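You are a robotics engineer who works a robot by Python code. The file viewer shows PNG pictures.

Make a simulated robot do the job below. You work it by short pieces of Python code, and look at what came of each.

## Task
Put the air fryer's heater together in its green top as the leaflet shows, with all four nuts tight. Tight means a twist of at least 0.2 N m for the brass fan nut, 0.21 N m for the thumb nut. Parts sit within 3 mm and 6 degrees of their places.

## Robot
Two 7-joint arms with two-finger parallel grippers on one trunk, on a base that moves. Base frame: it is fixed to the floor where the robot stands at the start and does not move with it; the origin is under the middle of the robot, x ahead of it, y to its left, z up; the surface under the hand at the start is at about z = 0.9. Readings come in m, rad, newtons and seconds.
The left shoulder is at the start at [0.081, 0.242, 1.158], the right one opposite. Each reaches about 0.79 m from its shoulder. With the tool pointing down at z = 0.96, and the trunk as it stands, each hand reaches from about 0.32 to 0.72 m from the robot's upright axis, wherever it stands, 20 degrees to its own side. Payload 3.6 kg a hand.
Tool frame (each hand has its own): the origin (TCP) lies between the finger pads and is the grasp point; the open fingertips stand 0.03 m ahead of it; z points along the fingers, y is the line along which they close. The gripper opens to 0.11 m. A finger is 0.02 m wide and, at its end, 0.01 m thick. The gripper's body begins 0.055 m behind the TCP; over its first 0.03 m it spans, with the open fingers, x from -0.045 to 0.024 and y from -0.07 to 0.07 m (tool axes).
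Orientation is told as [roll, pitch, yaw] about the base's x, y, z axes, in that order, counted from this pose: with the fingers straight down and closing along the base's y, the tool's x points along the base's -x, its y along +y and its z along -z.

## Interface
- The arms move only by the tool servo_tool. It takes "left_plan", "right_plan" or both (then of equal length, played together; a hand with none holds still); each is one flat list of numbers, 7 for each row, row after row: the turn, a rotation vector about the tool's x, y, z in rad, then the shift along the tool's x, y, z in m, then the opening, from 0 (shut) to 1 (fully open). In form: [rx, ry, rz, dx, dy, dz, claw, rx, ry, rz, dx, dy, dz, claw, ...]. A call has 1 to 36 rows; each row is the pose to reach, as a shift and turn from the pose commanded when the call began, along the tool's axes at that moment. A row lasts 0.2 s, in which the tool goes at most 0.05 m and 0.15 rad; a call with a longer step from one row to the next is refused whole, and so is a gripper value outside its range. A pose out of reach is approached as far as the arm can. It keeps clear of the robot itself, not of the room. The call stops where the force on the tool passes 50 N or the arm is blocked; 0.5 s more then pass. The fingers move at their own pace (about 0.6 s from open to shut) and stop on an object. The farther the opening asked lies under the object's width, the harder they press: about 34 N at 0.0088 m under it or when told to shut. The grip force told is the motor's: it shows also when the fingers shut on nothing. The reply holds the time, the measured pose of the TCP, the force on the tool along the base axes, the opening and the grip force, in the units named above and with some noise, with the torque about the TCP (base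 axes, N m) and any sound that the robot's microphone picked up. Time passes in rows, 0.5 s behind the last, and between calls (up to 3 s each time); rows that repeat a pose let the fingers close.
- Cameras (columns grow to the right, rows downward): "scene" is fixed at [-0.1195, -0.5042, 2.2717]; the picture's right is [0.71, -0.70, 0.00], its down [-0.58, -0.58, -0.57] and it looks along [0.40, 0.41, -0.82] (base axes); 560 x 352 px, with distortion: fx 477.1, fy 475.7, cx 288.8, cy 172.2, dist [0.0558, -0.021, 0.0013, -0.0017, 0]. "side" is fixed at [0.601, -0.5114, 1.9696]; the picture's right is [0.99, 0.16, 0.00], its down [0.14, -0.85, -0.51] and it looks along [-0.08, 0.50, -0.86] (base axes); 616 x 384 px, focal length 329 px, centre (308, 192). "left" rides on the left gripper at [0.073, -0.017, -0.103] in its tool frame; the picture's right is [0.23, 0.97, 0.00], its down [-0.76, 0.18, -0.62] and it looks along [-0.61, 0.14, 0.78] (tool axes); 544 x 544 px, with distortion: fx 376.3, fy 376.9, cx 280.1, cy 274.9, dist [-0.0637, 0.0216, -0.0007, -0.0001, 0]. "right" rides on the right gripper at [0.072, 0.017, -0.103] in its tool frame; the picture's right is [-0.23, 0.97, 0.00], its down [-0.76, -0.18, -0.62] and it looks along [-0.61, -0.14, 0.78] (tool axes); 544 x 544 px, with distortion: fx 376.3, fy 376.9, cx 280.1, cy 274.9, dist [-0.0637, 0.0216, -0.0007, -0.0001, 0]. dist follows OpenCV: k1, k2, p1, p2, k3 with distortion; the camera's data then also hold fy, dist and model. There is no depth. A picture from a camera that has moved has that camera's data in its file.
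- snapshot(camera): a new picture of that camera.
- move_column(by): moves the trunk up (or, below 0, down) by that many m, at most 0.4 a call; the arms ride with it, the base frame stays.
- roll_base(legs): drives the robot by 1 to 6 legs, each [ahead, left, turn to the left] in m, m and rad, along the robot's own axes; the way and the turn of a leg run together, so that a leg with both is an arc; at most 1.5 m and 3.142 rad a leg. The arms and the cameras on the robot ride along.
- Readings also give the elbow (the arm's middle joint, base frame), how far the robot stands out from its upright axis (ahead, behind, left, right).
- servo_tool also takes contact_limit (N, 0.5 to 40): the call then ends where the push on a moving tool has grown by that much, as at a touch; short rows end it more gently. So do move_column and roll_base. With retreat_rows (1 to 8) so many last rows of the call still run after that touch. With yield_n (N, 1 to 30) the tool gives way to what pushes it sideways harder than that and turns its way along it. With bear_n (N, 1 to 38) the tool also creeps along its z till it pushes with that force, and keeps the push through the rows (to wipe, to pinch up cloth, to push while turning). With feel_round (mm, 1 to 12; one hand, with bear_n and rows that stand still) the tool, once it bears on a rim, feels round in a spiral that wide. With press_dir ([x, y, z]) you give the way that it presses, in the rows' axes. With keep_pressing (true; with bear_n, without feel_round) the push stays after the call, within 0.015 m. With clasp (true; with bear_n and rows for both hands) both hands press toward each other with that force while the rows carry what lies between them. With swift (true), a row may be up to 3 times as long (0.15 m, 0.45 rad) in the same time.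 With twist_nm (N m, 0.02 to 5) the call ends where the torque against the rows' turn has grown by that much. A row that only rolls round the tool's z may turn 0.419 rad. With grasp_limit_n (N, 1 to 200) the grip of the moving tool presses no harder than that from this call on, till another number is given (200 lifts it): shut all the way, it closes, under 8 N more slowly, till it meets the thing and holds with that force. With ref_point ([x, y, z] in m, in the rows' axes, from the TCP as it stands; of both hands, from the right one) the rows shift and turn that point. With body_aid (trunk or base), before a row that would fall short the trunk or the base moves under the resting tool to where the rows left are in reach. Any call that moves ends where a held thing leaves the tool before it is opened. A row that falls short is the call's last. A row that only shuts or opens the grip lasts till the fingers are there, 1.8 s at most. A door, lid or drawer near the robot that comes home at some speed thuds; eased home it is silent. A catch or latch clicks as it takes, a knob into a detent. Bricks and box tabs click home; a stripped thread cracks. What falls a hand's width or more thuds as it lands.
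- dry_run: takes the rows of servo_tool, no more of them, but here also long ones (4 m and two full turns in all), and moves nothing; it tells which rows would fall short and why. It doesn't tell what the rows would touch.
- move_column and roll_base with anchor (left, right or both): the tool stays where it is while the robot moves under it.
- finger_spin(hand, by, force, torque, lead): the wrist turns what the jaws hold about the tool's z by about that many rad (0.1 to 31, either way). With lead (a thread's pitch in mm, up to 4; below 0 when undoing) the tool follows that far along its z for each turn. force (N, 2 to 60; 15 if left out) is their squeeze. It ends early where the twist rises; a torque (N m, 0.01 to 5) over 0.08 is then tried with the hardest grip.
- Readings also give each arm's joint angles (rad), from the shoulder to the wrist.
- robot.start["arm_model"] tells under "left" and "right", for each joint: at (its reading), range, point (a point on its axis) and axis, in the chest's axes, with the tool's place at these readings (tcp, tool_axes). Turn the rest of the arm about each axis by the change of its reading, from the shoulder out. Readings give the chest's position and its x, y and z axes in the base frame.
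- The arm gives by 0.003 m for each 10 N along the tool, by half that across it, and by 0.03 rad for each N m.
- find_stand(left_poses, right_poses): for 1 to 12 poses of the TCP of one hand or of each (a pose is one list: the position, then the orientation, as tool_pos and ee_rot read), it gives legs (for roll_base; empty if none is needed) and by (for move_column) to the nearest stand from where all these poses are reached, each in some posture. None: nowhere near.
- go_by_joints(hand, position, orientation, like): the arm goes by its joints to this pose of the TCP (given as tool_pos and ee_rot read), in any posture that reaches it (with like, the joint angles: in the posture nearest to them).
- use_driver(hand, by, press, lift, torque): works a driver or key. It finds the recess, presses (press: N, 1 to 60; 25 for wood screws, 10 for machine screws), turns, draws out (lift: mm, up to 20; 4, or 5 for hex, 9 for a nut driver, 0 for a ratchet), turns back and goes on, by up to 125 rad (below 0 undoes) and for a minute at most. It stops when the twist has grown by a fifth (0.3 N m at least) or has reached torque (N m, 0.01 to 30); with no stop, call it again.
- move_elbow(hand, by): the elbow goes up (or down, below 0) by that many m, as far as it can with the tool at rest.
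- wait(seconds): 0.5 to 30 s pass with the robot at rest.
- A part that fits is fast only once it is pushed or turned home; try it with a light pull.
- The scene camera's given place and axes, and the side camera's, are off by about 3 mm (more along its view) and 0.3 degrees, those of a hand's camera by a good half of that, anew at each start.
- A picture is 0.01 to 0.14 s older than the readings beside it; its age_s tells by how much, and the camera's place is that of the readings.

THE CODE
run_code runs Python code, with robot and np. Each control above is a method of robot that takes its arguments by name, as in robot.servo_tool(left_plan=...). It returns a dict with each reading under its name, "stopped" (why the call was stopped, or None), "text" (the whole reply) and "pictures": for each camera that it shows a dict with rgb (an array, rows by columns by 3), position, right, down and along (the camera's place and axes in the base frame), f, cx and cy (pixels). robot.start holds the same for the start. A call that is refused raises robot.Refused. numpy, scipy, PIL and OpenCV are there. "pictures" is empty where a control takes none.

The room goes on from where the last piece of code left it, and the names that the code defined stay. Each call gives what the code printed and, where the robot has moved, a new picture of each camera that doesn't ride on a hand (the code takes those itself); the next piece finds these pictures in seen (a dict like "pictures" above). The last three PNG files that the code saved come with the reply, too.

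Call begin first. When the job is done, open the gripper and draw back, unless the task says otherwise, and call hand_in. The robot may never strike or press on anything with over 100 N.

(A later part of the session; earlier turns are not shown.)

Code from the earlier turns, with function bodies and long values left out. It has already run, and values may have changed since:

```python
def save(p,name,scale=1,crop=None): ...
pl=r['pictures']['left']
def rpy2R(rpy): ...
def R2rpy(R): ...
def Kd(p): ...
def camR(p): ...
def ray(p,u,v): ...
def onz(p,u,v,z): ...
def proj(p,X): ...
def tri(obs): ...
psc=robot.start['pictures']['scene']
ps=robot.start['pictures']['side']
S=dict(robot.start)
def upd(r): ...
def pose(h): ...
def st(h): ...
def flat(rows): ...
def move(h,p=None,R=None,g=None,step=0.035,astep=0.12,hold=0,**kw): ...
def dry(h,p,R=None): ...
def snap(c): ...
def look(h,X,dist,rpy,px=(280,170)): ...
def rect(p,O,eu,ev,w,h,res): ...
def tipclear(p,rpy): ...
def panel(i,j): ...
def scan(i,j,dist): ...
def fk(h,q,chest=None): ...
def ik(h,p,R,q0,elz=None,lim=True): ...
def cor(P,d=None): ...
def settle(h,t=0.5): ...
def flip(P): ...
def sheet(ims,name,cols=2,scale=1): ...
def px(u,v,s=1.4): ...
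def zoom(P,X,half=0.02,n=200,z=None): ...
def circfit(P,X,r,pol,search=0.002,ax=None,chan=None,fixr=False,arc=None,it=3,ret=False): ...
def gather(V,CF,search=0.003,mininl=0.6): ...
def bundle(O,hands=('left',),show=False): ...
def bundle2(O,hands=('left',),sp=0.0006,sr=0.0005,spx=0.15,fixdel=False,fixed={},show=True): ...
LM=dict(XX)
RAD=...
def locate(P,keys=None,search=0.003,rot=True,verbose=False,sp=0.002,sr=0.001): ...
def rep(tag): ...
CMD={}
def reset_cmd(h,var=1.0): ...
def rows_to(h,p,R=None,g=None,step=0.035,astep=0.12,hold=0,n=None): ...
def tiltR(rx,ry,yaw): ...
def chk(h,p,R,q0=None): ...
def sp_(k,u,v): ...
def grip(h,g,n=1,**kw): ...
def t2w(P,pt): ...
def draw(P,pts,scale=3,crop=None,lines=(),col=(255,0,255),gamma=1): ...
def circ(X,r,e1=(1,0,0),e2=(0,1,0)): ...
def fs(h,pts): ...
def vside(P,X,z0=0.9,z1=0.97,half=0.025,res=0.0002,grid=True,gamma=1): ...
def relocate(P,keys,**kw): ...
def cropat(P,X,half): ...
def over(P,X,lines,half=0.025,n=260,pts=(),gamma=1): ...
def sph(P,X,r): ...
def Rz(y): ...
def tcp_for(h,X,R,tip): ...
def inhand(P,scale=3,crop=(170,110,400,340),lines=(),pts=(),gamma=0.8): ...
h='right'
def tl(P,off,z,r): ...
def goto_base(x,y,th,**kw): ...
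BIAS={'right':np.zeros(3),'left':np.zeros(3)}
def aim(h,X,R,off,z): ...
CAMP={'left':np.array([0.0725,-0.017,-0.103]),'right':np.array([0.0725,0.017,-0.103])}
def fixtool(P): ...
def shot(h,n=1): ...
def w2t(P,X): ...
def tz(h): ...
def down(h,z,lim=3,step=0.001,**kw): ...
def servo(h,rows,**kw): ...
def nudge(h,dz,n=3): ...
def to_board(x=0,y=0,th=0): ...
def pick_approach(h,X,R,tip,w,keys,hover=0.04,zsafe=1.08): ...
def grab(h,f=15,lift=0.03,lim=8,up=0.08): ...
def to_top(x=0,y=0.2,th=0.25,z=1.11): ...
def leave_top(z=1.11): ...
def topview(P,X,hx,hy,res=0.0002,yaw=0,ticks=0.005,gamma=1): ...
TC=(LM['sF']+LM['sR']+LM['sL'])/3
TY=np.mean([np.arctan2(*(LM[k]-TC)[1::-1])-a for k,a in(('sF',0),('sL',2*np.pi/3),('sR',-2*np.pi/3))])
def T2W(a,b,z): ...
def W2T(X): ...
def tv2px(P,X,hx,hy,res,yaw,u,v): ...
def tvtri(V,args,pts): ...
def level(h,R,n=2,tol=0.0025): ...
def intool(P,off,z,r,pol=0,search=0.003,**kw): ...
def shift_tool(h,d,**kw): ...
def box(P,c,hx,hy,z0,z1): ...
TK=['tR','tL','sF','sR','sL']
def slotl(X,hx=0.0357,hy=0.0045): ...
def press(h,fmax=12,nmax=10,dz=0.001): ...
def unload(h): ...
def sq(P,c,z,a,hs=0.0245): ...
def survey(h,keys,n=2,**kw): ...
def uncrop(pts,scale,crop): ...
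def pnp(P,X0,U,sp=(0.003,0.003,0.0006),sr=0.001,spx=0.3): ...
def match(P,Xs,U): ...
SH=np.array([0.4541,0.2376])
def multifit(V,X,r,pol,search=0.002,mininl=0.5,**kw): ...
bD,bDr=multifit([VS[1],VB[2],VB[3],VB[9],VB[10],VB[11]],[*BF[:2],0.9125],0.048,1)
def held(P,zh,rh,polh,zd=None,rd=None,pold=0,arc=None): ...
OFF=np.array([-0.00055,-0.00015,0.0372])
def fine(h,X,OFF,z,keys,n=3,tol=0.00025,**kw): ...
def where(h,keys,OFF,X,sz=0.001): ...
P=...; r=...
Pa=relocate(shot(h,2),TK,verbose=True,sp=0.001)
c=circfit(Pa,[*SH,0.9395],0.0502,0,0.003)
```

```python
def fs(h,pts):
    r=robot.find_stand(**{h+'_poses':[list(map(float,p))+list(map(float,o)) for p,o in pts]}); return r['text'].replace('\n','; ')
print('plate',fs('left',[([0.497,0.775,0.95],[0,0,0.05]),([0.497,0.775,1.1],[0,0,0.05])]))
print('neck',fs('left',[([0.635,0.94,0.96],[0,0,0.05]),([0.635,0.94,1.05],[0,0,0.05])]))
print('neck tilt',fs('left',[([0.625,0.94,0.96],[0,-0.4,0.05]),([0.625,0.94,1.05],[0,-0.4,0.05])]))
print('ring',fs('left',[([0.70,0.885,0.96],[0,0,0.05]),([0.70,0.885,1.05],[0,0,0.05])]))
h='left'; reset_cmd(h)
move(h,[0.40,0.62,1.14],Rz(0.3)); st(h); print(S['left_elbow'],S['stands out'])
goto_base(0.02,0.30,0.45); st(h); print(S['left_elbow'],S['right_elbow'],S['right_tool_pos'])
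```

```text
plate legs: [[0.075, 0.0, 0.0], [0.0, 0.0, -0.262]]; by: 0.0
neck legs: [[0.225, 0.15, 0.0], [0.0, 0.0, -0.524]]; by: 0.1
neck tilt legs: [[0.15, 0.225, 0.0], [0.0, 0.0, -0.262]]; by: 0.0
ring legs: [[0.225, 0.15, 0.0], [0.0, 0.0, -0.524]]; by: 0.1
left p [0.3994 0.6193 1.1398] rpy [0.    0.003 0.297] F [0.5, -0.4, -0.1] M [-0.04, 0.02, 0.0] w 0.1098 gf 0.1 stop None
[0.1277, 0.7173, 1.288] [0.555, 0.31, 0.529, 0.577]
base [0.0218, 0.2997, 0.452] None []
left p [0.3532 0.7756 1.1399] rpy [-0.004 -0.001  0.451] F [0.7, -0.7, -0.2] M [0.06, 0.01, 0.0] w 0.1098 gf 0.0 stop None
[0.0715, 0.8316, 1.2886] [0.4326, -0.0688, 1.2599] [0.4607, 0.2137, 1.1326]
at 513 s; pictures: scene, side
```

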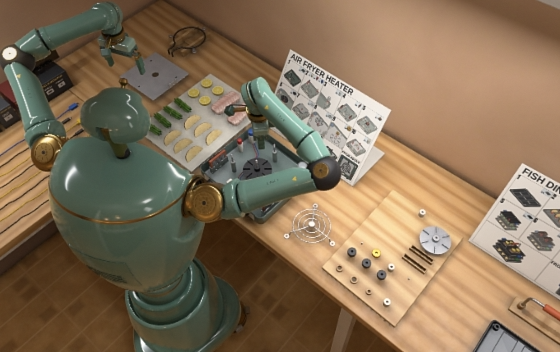

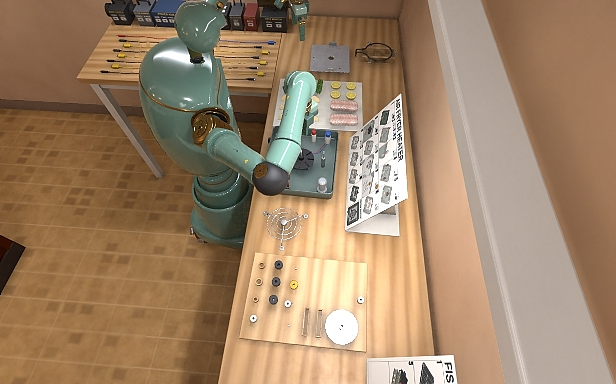

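```python
goto_base(0.03,0.33,-0.05); BIAS['left']=np.zeros(3); print(S['left_elbow'],S['left_joint angles'],S['chest position'])
plan=[]
for C,t,d in(([0.49,0.86,0.92],(0,0,0.2),0.31),([0.49,0.86,0.92],(0,0,1.2),0.31),([0.49,0.86,0.92],(0.3,0,1.3),0.3),([0.49,0.86,0.92],(0,0,-0.9),0.3),([0.49,0.86,0.92],(0,0,-2.0),0.3),([0.68,0.94,0.93],(0.1,-0.35,0.3),0.29),([0.68,0.94,0.93],(0.45,-0.2,1.1),0.29),([0.68,0.94,0.93],(0.1,-0.6,0.0),0.27)):
    R=tiltR(*t); p=look('left',C,d,R2rpy(R),(280,150)); plan.append((p,R))
    q,e,el=chk('left',p,R,[2.1,0.9,-1.7,1.5,2.3,-1.9,1.5+t[2]]); print(t,p,q,round(e,4),el)
```

```text
base [0.031, 0.334, -0.058] None []
[0.328, 0.7734, 1.286] [2.316, 0.84, -1.89, 1.623, 2.656, -2.066, 1.445] [0.0885, 0.3311, 1.1725]
(0, 0, 0.2) [0.4592 0.847  1.1076] [ 2.2215  1.4801 -1.6903  1.6294  2.6331 -2.5133  1.4106] 0.0 [0.1908 0.876  1.1931]
(0, 0, 1.2) [0.4843 0.827  1.1076] [ 2.2173  1.3959 -1.7248  1.5904  2.5925 -2.4275  2.3897] 0.0 [0.2136 0.8688 1.2039]
(0.3, 0, 1.3) [0.4878 0.7788 1.0814] [ 2.233   1.3059 -1.8599  1.8539  2.4086 -2.4136  2.7589] 0.0 [0.2371 0.8591 1.2142]
(0, 0, -0.9) [0.4671 0.8794 1.0982] [ 2.1824  1.4712 -1.6841  1.5054  2.545  -2.4568  0.1439] 0.0 [0.194  0.8753 1.1924]
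(0, 0, -2.0) [0.4969 0.8892 1.0982] [ 2.1532  1.3738 -1.6943  1.3439  2.4853 -2.3868 -1.0755] 0.0 [0.2213 0.8665 1.2026]
(0.1, -0.35, 0.3) [0.6009 0.9106 1.0786] [ 2.0073  1.2666 -1.655   1.1799  2.0048 -1.6974  0.7997] 0.0 [0.2548 0.8532 1.1999]
(0.45, -0.2, 1.1) [0.6449 0.8436 1.0667] [ 2.0075  0.9855 -1.8084  1.1952  1.8293 -1.8811  1.992 ] 0.0 [0.3253 0.8046 1.216 ]
(0.1, -0.6, 0.0) [0.58   0.9215 1.0421] [ 1.9929  1.5114 -1.7569  1.4721  1.794  -1.2358  0.4179] 0.0 [0.1857 0.8779 1.1763]
at 515 s; pictures: scene, side
```

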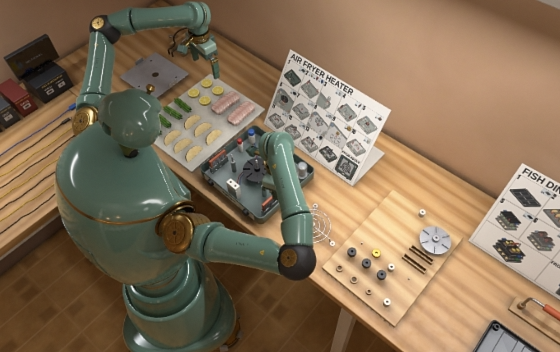

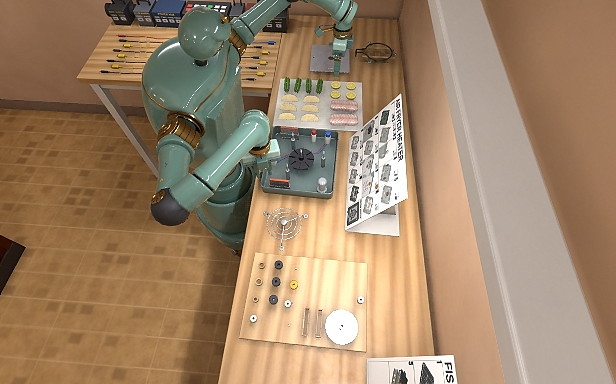

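```python
VP=[]
for p,R in plan:
    move(h,p,R,astep=0.14); settle(h); VP.append(shot(h,2)); print(S['left_joint angles'],S['left_tool_pos'],S['left_elbow'])
move(h,[0.52,0.82,1.10],Rz(0.1))
for k,n in enumerate('ab'): sheet([P['rgb'][:370] for P in VP[4*k:4*k+4]],n+'.png',2,1.4)
```

```text
[2.456, 1.475, -1.951, 1.63, 2.606, -2.454, 1.358] [0.4593, 0.8467, 1.1059] [0.1895, 0.8712, 1.1989]
[2.498, 1.374, -2.065, 1.587, 2.571, -2.318, 2.309] [0.4837, 0.8262, 1.1084] [0.2076, 0.8681, 1.2205]
[2.454, 1.281, -2.131, 1.859, 2.358, -2.271, 2.66] [0.4874, 0.7793, 1.0827] [0.2293, 0.8565, 1.2321]
[2.244, 1.466, -1.765, 1.503, 2.538, -2.431, 0.127] [0.4685, 0.8791, 1.0981] [0.1927, 0.8732, 1.1954]
[2.063, 1.374, -1.59, 1.344, 2.484, -2.416, -1.051] [0.497, 0.888, 1.0975] [0.2232, 0.8647, 1.2]
[1.963, 1.264, -1.641, 1.175, 1.986, -1.665, 0.791] [0.6004, 0.9116, 1.0797] [0.2516, 0.8541, 1.2042]
[1.96, 0.984, -1.78, 1.189, 1.798, -1.857, 1.983] [0.6449, 0.8441, 1.067] [0.3252, 0.8043, 1.2225]
[1.815, 1.504, -1.609, 1.459, 1.778, -1.201, 0.401] [0.5811, 0.922, 1.0422] [0.1837, 0.8762, 1.1855]
at 539 s; pictures: scene, side, a.png, b.png
```

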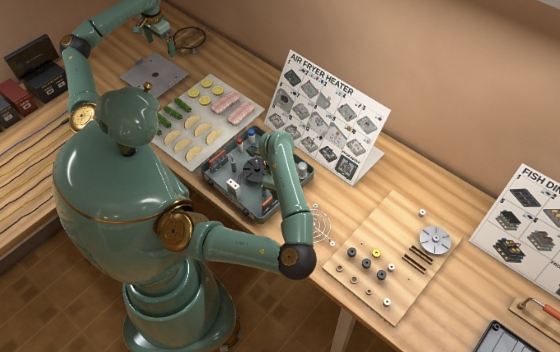

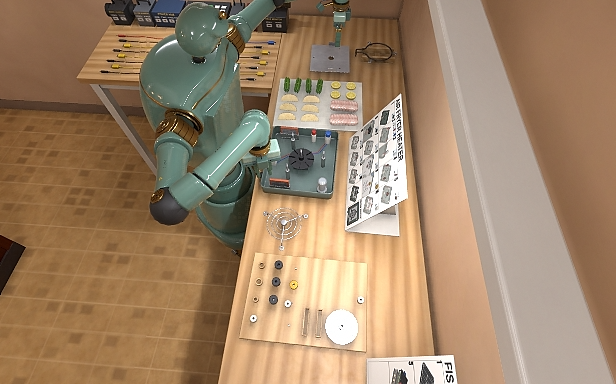

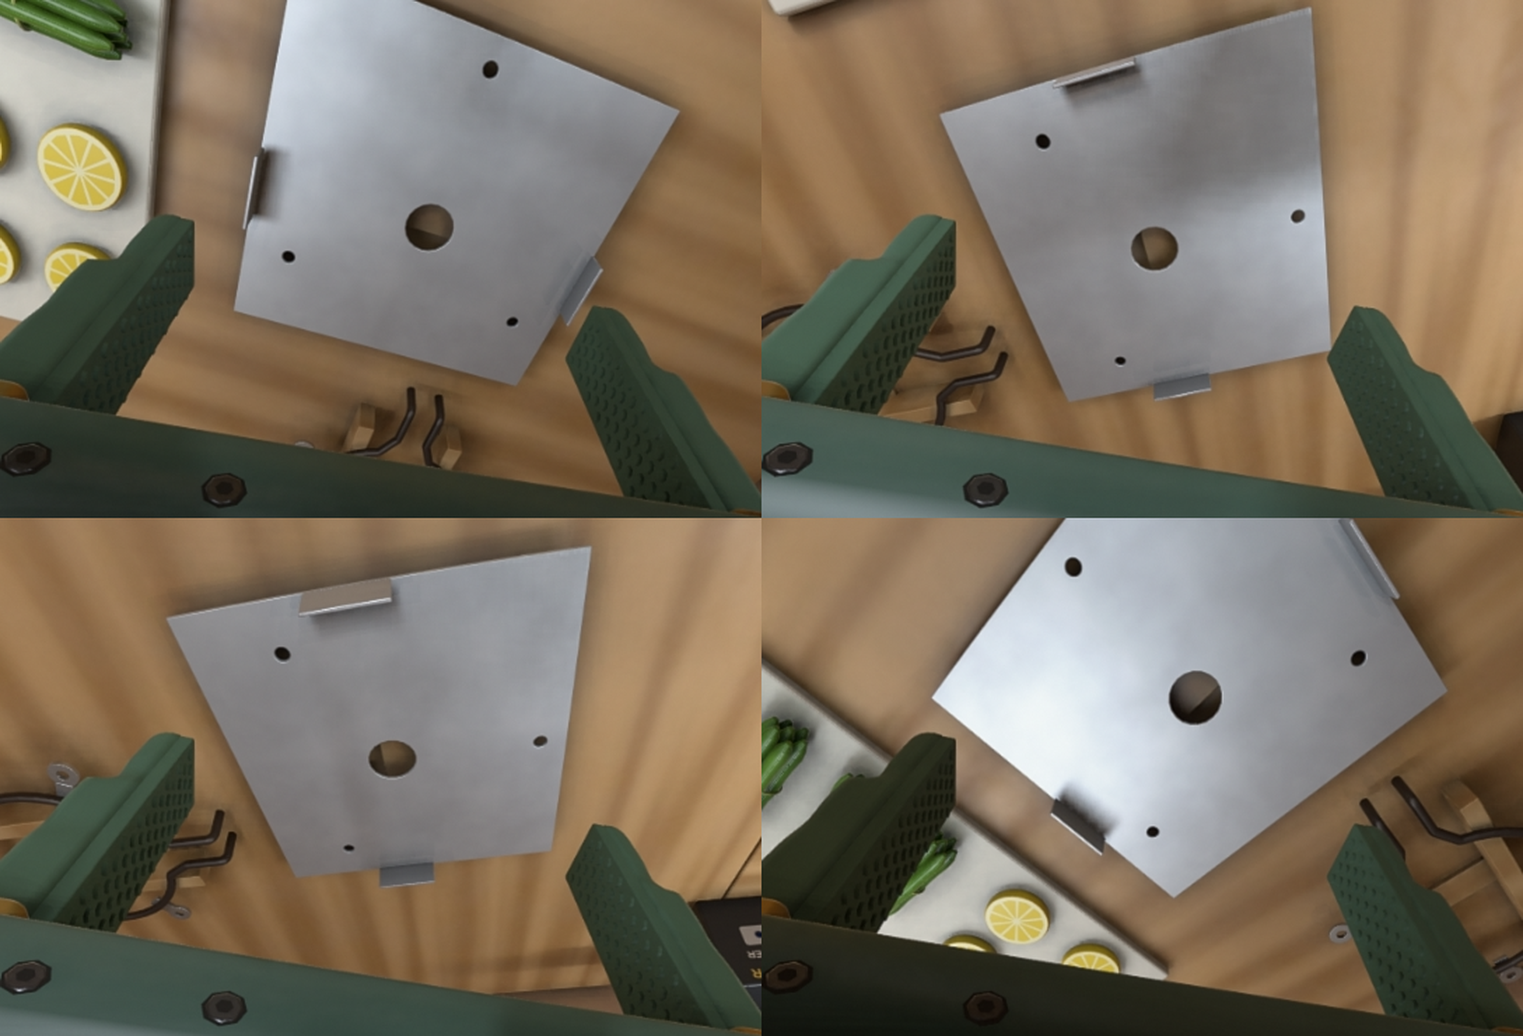

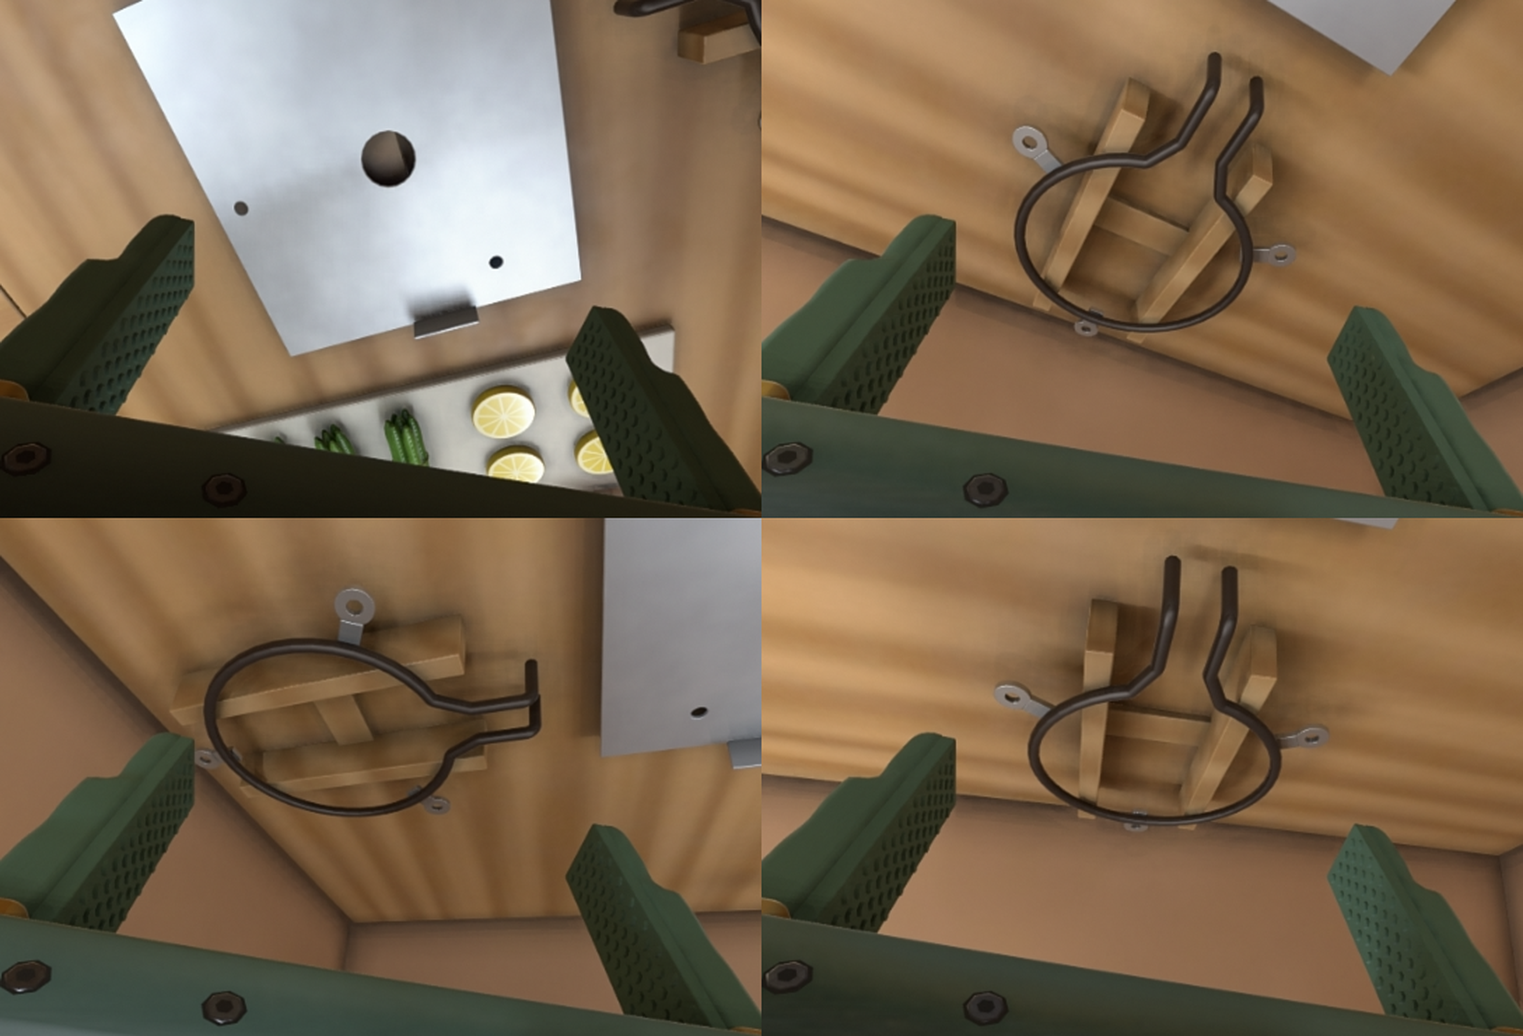

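```python
FP={'pc':[(0,429,227),(1,1154,248),(2,392,758),(3,1195,697),(4,388,158)],
'pA':[(0,490,69),(1,1298,216),(2,540,741),(3,1073,567),(4,241,208)],
'pB':[(0,288,256),(1,1043,141),(2,282,654),(3,1153,832),(4,496,262),(6,699,712)],
'pC':[(0,512,321),(1,1120,360),(2,349,848),(3,1358,658)],
'tabN1':[(0,245,228),(1,1055,85),(2,299,616),(3,1103,853),(4,479,322)],'tabN2':[(0,255,156),(1,1134,66),(2,390,601),(3,1052,815),(4,415,338)],
'hR':[(3,1340,934),(5,1029,142),(6,354,606),(7,1013,694),(2,63,774)],'hL':[(5,1280,254),(6,437,804),(7,1313,736),(2,179,911)],'hF':[(5,1086,327),(6,205,759),(7,1137,822)],
'pinR':[(0,411,388),(1,991,327),(2,220,811),(3,1365,801),(5,1215,54),(6,531,660),(7,1173,558)],'pinL':[(0,439,396),(1,1002,353),(2,232,833),(3,1397,778),(5,1256,77),(7,1230,568)]}
XP={}
for k,o in FP.items():
    ob=[]
    for a in o:
        i,u,v=sp_(*a); ob.append((VP[i],*px(u,v)))
    XP[k],e=tri(ob); print(k,XP[k],e)
CP={'pc':(XP['pc'],0.0135,1),'pA':(XP['pA'],0.0036,1),'pB':(XP['pB'],0.0036,1),'pC':(XP['pC'],0.0036,1),'hR':(XP['hR'],0.0036,-1),'hRO':(XP['hR'],0.0085,-1),'hLO':(XP['hL'],0.0085,-1),'hFO':(XP['hF'],0.0085,-1)}
OP=gather(VP,CP,search=0.0025,mininl=0.5)
D,XX,dv=bundle2(OP,fixdel=True,sp=0.0005)
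for k in XX: print(k,XX[k])
```

```text
pc [0.4921 0.885  0.9137] [0.66, 0.43, 0.54, 0.56, 0.21]
pA [0.4073 0.876  0.9152] [0.82, 0.19, 0.46, 0.39, 0.1]
pB [0.5359 0.8269 0.9596] [19.07, 20.05, 30.93, 13.49, 10.31, 64.38]
pC [0.5267 0.9629 0.9147] [0.79, 0.53, 0.74, 0.49]
tabN1 [0.5267 0.7892 0.9332] [0.62, 0.85, 0.73, 1.19, 0.77]
tabN2 [0.488  0.7852 0.9344] [1.72, 0.95, 0.25, 0.83, 0.17]
hR [0.6823 0.8721 0.9265] [0.78, 1.04, 0.41, 0.78, 0.98]
hL [0.6695 1.0184 0.9256] [0.87, 0.35, 0.66, 0.74]
hF [0.804  0.957  0.9244] [0.86, 1.35, 0.87]
pinR [0.6105 0.9292 0.9052] [0.27, 0.5, 1.32, 2.14, 2.19, 0.84, 0.8]
pinL [0.6089 0.9514 0.9052] [0.53, 1.47, 1.41, 2.17, 2.93, 1.04]
pc [(0, 13.98), (1, 13.91), (2, 13.85), (3, 14.15), (4, 14.11)]
pA [(0, 3.79), (1, 3.87), (2, 3.77), (3, 3.92), (4, 3.91)]
pB []
pC [(0, 3.43), (1, 3.45), (2, 3.26), (3, 3.73), (6, 3.69)]
hR []
hRO [(3, 8.28), (5, 8.39), (6, 8.52)]
hLO [(5, 8.42)]
hFO [(5, 8.55)]
rms px 0.03468594704804702 med 0.018593086376824886 cost 8.083819821484626
del [-1.1572  0.5121  1.7549 -1.4754 -0.0417  2.3977] +- [0.001 0.001 0.001 0.001 0.001 0.001]
pc [0.4918 0.8846 0.915 ]
pA [0.4071 0.8757 0.9153]
pC [0.5265 0.9625 0.9149]
hRO [0.6828 0.8726 0.9264]
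at 539 s; pictures: none, as the robot has not moved
```

```python
XP['pB'],e=tri([(VP[sp_(*a)[0]],*px(*sp_(*a)[1:])) for a in FP['pB'][:5]])
CP['pB']=(XP['pB'],0.0036,1)
OP=gather(VP,CP,search=0.0025,mininl=0.5); D,XX,dv=bundle2(OP,fixdel=True,sp=0.0005)
LM.update(XX); RAD.update({'pc':(0.014,1),'pA':(0.0037,1),'pB':(0.0036,1),'pC':(0.0036,1),'hRO':(0.0084,-1)}); PK=['pc','pA','pB','pC','hRO']
VP=[relocate(P,PK,sp=0.0006) for P in VP]
PC=(LM['pA']+LM['pB']+LM['pC'])/3; PY=np.arctan2(*(LM['pC']-LM['pB'])[1::-1])-np.pi/2; print(PC,LM['pc'],PY,[np.linalg.norm(LM[k]-PC) for k in('pA','pB','pC')],np.arctan2(*(PC-LM['pA'])[1::-1]))
TAB=PC+np.array([0.005*np.cos(PY)+0.0985*np.sin(PY),0.005*np.sin(PY)-0.0985*np.cos(PY),0]); TAB[2]=0.934
sheet([topview(P,TAB,0.03,0.015,0.00012,PY) for P in VP[:5]],'a.png',5)
R=Rz(PY)
move(h,aim(h,TAB,R,[0,0,0],1.06),R,g=0.02/0.11); move(h,aim(h,TAB,R,[0,0,0],0.99),R); level(h,R)
Ps=survey(h,PK,2,verbose=True,search=0.005)
save(draw(Ps[-1],[TAB],2,(0,0,544,350)),'b.png')
```

```text
pc [(0, 13.98), (1, 13.91), (2, 13.85), (3, 14.15), (4, 14.11)]
pA [(0, 3.79), (1, 3.87), (2, 3.77), (3, 3.92), (4, 3.91)]
pB [(0, 3.71), (1, 3.71), (2, 3.65), (3, 3.83), (4, 3.94)]
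pC [(0, 3.43), (1, 3.45), (2, 3.26), (3, 3.73), (6, 3.69)]
hR []
hRO [(3, 8.28), (5, 8.39), (6, 8.52)]
hLO [(5, 8.42)]
hFO [(5, 8.55)]
rms px 0.03220842261739919 med 0.019198498203209624 cost 8.403446471795679
del [-1.1572  0.5121  1.7549 -1.4754 -0.0417  2.3977] +- [0.001 0.001 0.001 0.001 0.001 0.001]
no landmarks
[0.4918 0.8847 0.9151] [0.4918 0.8846 0.915 ] 0.1039544728821935 [0.08519399155495451, 0.08514441308406479, 0.08523994062663971] 0.10524391049329461
rpy [0.0, 0.001, 0.098]
['pc'] [0. 0.]
['pc', 'pC'] [ 0.15 -0.04 -0.19  0.03]
true-cmd [[0.81, 0.65, 0.46], [0.52, 1.39, -0.52]]
at 543 s; pictures: scene, side, a.png, b.png
```

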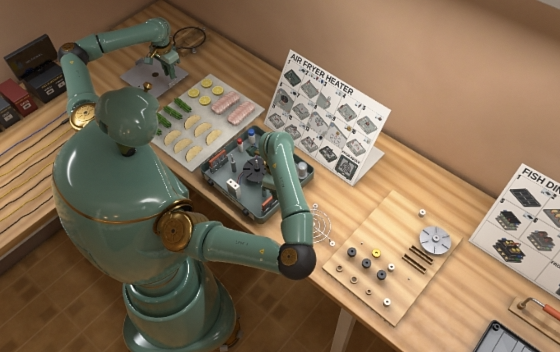

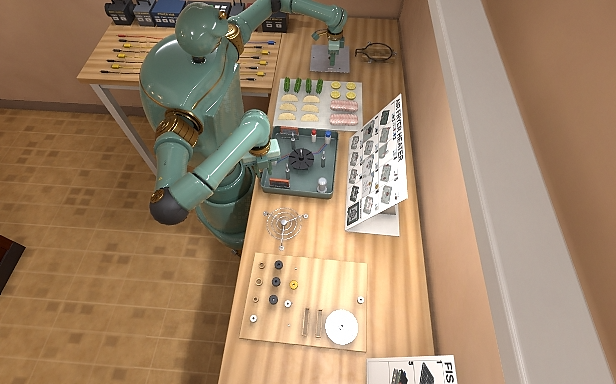

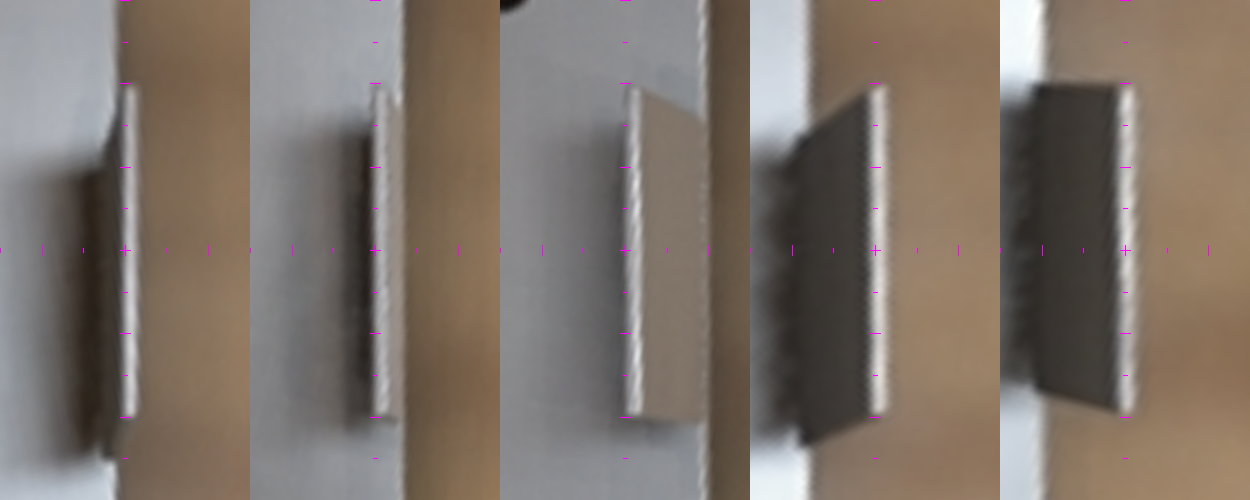

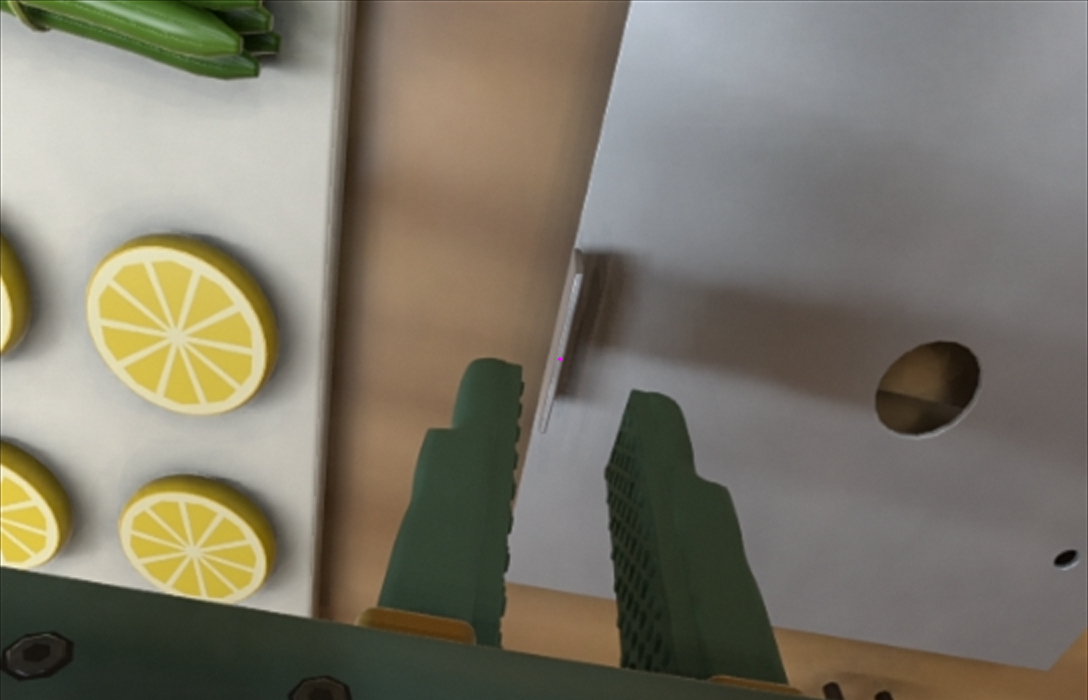

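```python
GP=PC+np.array([-0.003*np.cos(PY)+0.099*np.sin(PY),-0.003*np.sin(PY)-0.099*np.cos(PY),0])
move(h,aim(h,GP,R,[0,0,0],0.97),R,g=0.012/0.11,step=0.008)
Ps=survey(h,PK,1,verbose=True)
r=move(h,aim(h,GP,R,[0,0,0],0.9475),R,step=0.003,contact_limit=4); st(h)
P0=shot(h); Q=relocate(P0,PK,verbose=True,sp=np.array([0.003,0.003,0.0005])); print(w2t(Q,[*GP[:2],0.9335]))
save(inhand(Q,4,crop=(200,120,380,300),pts=[[*GP[:2],0.9335]],lines=box(Q,(0.0,0),0.01,0.006,0.03,0.03)[:1]),'a.png')
```

```text
['pc'] [-0. -0.]
true-cmd [[0.38, 0.6, -0.07]]
left p [0.4997 0.7852 0.9491] rpy [0.    0.001 0.098] F [0.1, -0.4, -0.2] M [0.02, 0.02, -0.01] w 0.0117 gf 0.1 stop None
no landmarks
[0.0001 0.     0.0143]
at 546 s; pictures: scene, side, a.png
```

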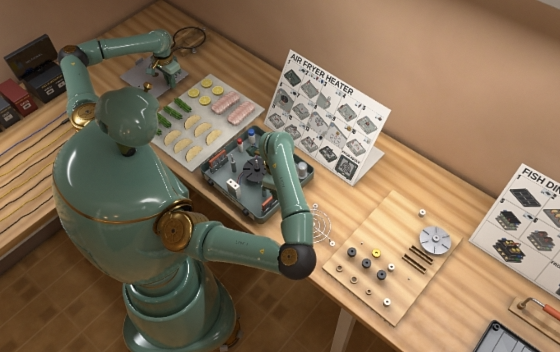

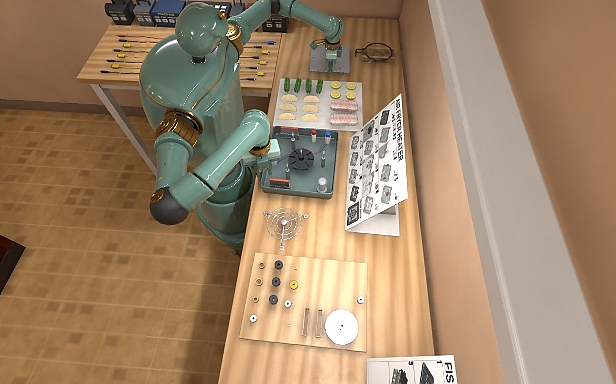

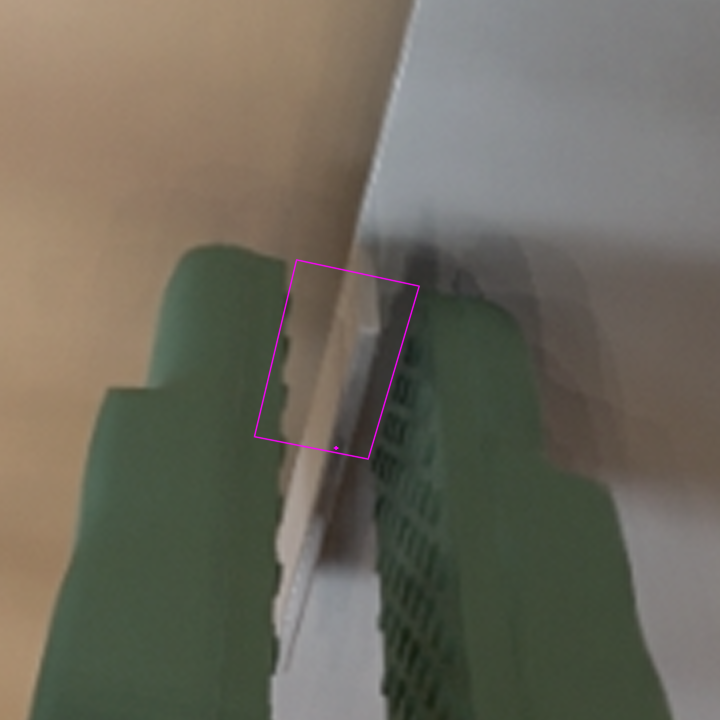

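```python
grip(h,0,2,grasp_limit_n=200); st(h); Pg=shot(h,2)
r=move(h,CMD[h][0]+[0,0,0.02],step=0.003,contact_limit=8); upd(robot.wait(seconds=1)); st(h)
Ph=shot(h,2)
for P in(P0,Pg,Ph):
    c=intool(P,(-0.003,0.099),0.0328,0.014,0,0.004); print(c)
sheet([draw(P,[],1.5,(0,0,544,350)) for P in(Pg,Ph)],'a.png')
```

```text
left p [0.4993 0.7849 0.9476] rpy [ 0.005 -0.001  0.098] F [-1.0, -0.4, 0.9] M [-0.02, -0.04, -0.02] w 0.0016 gf 34.0 stop None
left p [0.5002 0.786  0.968 ] rpy [-0.002 -0.003  0.099] F [-1.1, -0.1, -2.0] M [-0.21, -0.01, 0.01] w 0.0016 gf 34.5 stop None
{'X': array([0.4912, 0.8842, 0.9149]), 'r': 0.01331897843517912, 'inl': 0.7638888888888888, 'uv': array([495.6981, 255.54  ]), 't': array([-0.0017,  0.0987,  0.0328])}
{'X': array([0.492 , 0.8839, 0.9152]), 'r': 0.013322176231397214, 'inl': 0.7916666666666666, 'uv': array([493.8044, 256.9135]), 't': array([-0.0025,  0.0982,  0.0328])}
{'X': array([0.4922, 0.8831, 0.9345]), 'r': 0.013161352171364778, 'inl': 0.6666666666666666, 'uv': array([492.745 , 256.1227]), 't': array([-0.0023,  0.0975,  0.0328])}
at 550 s; pictures: scene, side, a.png
```

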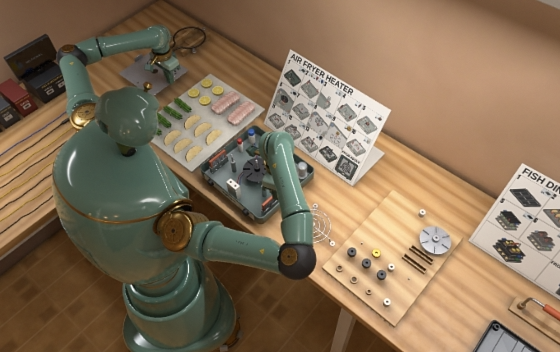

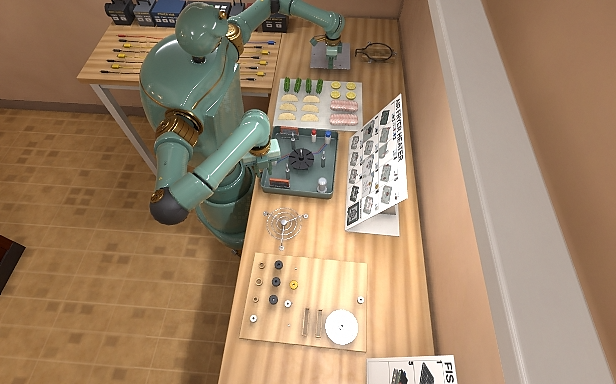

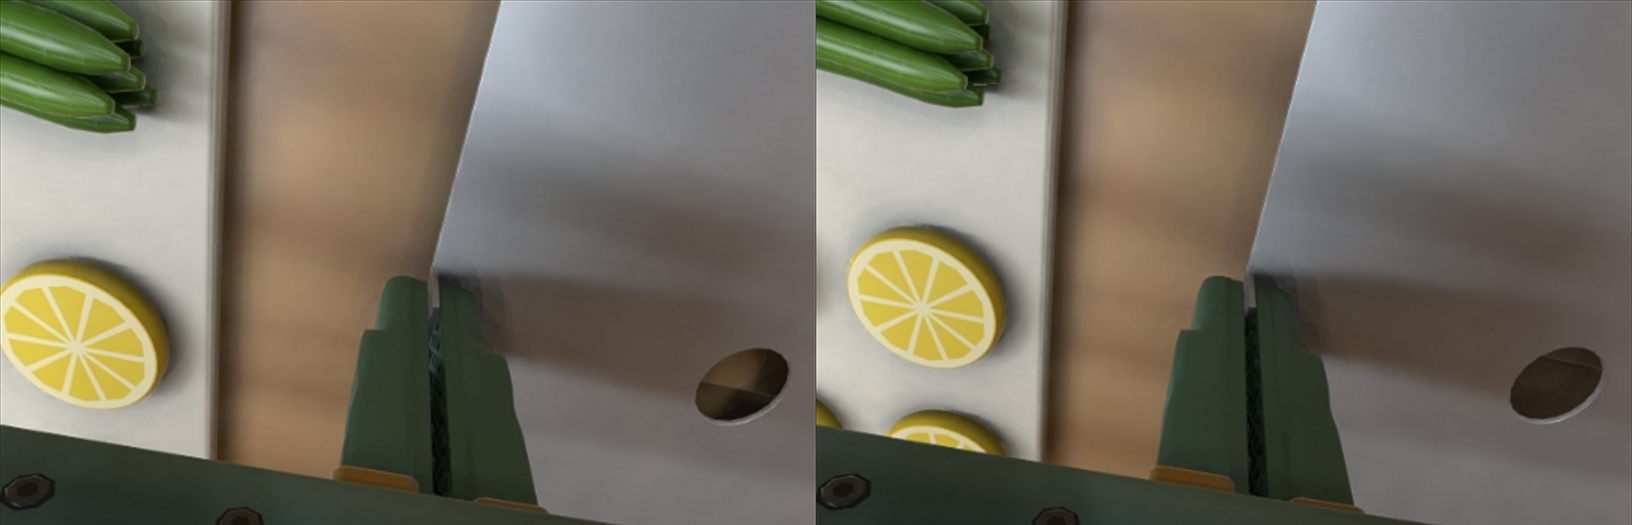

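```python
move(h,CMD[h][0]+[0,0,0.14],step=0.015)
move(h,[0.47,0.68,1.11],step=0.015)
for yaw in(-1.0,-2.0,TY-np.pi): 
    move(h,[0.47,0.68,1.11],Rz(yaw),astep=0.08); st(h)
print(S['left_joint angles'])
Ph2=shot(h,2); print(intool(Ph2,(-0.003,0.099),0.0328,0.014,0,0.004))
reset_cmd('right'); st('right'); print(S['right_joint angles'])
```

```text
left p [0.4691 0.6792 1.1113] rpy [ 0.005  0.    -1.001] F [-0.4, 0.7, -2.3] M [-0.13, 0.16, 0.02] w 0.0016 gf 34.5 stop None
left p [0.4697 0.681  1.109 ] rpy [ 0.001 -0.004 -2.006] F [-0.3, -0.6, -2.6] M [0.08, 0.21, -0.02] w 0.0016 gf 33.8 stop None
left p [0.4694 0.6808 1.1104] rpy [-0.002  0.001 -3.103] F [-0.3, 0.2, -2.4] M [0.2, 0.0, 0.02] w 0.0016 gf 33.6 stop None
[1.552, 1.203, -0.953, 1.946, 2.843, -2.714, -1.138]
{'X': array([0.4711, 0.5823, 1.0771]), 'r': 0.01376886260492872, 'inl': 0.7361111111111112, 'uv': array([493.8859, 257.2052]), 't': array([-0.0027,  0.0984,  0.0328])}
right p [0.3717 0.0431 1.1315] rpy [-0.001  0.    -1.148] F [-0.1, 0.0, 0.1] M [0.02, -0.01, 0.0] w 0.0256 gf 0.0 stop None
[2.311, 1.136, -1.709, 2.227, -1.88, 2.152, -1.686]
at 564 s; pictures: scene, side
```

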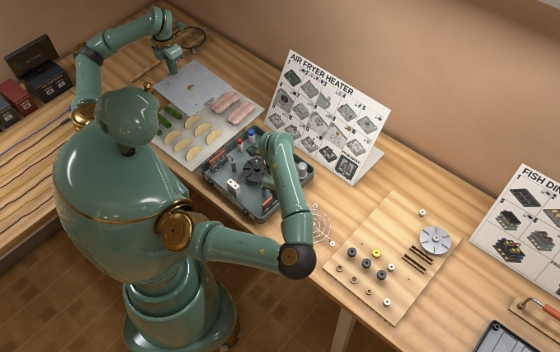

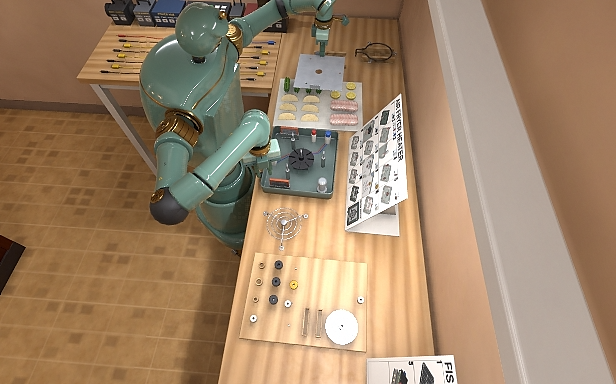

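```python
r=upd(robot.move_elbow(hand='left',by=0.06)); print(r['stopped'],S['left_joint angles'],S['left_elbow']); reset_cmd('left')
goto_base(0.0,0.21,0.0); st('left'); st('right')
Ro=tiltR(0.25,0,TY+np.pi/2); po=look('right',[*TC[:2],0.99],0.27,R2rpy(Ro),(280,150)); print(po,po+Ro@CAMP['right'])
q,e,el=chk('right',po,Ro,[2.0,0.9,-1.6,2,-2.1,1.8,2.2]); print(q,e,el)
move('right',[0.42,0.0,1.12],Rz(-2.4),g=1); move('right',[0.45,0.04,1.12],Rz(-3.7)); move('right',po,Ro); st('right'); print(S['right_joint angles'])
BIAS['right']=np.zeros(3); TK=['bulbB','tR','tL','sF','sR','sL']
Po=relocate(shot('right',2),TK,verbose=True,search=0.005)
save(draw(Po,[],2,(0,0,544,350),[circ(LM[k],RAD[k][0]) for k in TK]),'a.png')
```

```text
None [1.794, 1.243, -1.281, 1.937, 2.677, -2.449, -1.375] [0.2585, 0.8501, 1.2026]
base [-0.0003, 0.2129, 0.003] None []
left p [0.4181 0.5793 1.1106] rpy [-0.003 -0.004 -3.046] F [1.0, 0.2, -1.4] M [0.25, 0.04, -0.02] w 0.0016 gf 33.8 stop None
right p [ 0.3554 -0.0621  1.1318] rpy [ 0.     0.    -1.094] F [0.3, 0.4, 0.9] M [0.03, -0.01, -0.02] w 0.0256 gf 0.0 stop None
[0.4515 0.1815 1.1307] [0.4375 0.0852 1.2124]
[ 1.9384  0.4175 -1.4347  1.7215 -1.8561  1.8353  2.295 ] 4.722413561455138e-06 [ 0.3596 -0.1332  1.2538]
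right p [0.4488 0.1818 1.1301] rpy [-0.012 -0.249  1.61 ] F [-0.3, -0.2, -0.8] M [0.02, -0.01, -0.05] w 0.1094 gf 0.1 stop None
[1.712, 0.363, -1.143, 1.737, -2.217, 2.169, 2.173]
['tR', 'tL', 'sF', 'sL'] [-0.04 -0.05  0.03 -0.02  0.03  0.07 -0.01  0.  ]
at 574 s; pictures: scene, side, a.png
```

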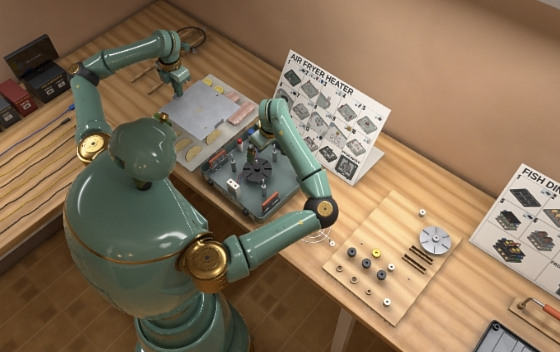

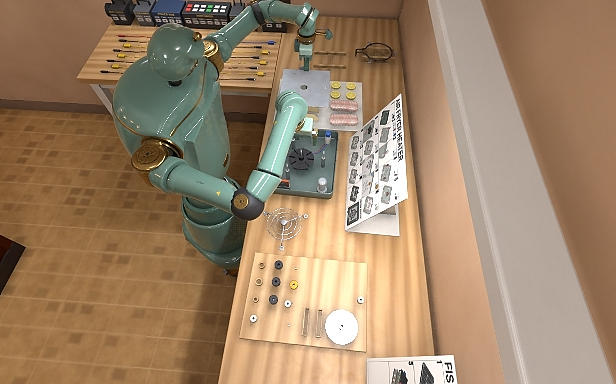

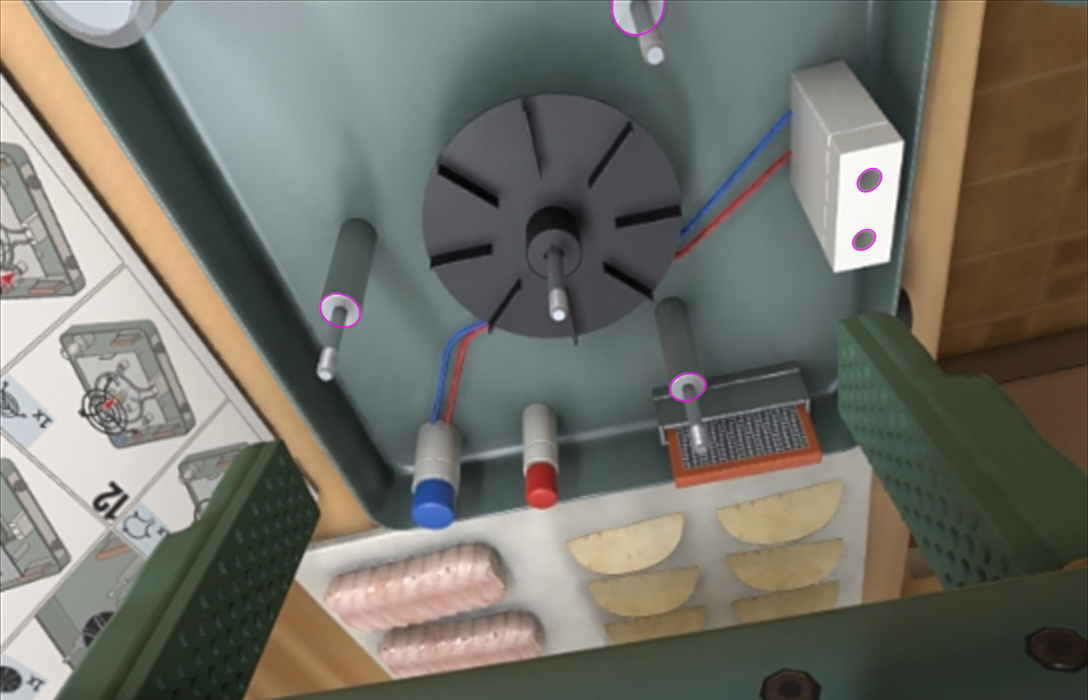

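```python
move('right',po+[0,-0.025,0],Ro); settle('right')
Po=relocate(shot('right',2),TK,verbose=True,search=0.005); BIAS['right']=Po['tool'][0]-CMD['right'][0]
h='left'; BIAS[h]=np.zeros(3); R=Rz(TY-np.pi); OFF=np.array([-0.0027,0.0984,0.0328])
move(h,[0.44,0.56,1.055],R,step=0.015)
move(h,aim(h,TC,R,OFF,1.055),R,step=0.015); st(h); print(S['left_joint angles'])
HT={'A':(0.0852,0),'B':(-0.0426,0.0738),'C':(-0.0426,-0.0738),'c':(0,0)}
def observer():
    P=shot('right',2)
    return relocate(P,['bulbB','tR','tL'],verbose=False,sp=0.0006,sr=0.0007)
P=observer(); print(P['off']*1000)
pl=lambda z:[circ(T2W(*HT[k],z),0.014 if k=='c' else 0.0037) for k in HT]
save(draw(P,[],2,(0,0,544,350),pl(1.022)),'a.png')
```

```text
['tR', 'tL', 'sF', 'sR', 'sL'] [ 0.02  0.    0.04  0.01  0.16  0.08 -0.19 -0.08  0.02  0.  ]
left p [0.4527 0.3361 1.0559] rpy [ 0.001  0.001 -3.1  ] F [-0.3, -0.7, -2.0] M [0.22, 0.04, 0.0] w 0.0016 gf 34.0 stop None
[1.73, 0.588, -1.389, 1.876, 2.393, -2.169, -1.047]
no landmarks
Traceback (most recent call last):
  File "code86", line 11, in <module>
    P=observer(); print(P['off']*1000)
                        ~^^^^^^^
KeyError: 'off'
at 581 s; pictures: scene, side
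```

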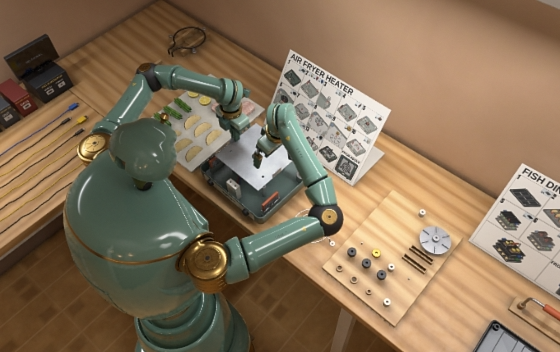

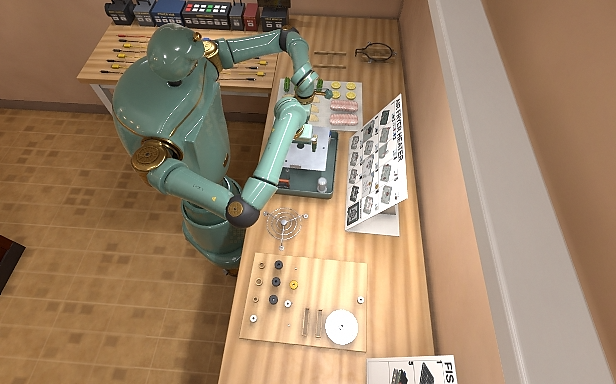

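```python
pl=lambda z:[circ(T2W(*HT[k],z),0.014 if k=='c' else 0.0037) for k in HT]
Pl=shot('left',2)
save(draw(P,[],2,(0,0,544,350),pl(1.022)),'a.png'); save(draw(Pl,[],2,(0,0,544,350),pl(1.022)),'b.png')
print(P['tool'][0],Po['tool'][0])
```

```text
[0.4519 0.1539 1.1298] [0.4512 0.1546 1.1294]
at 581 s; pictures: a.png, b.png
```

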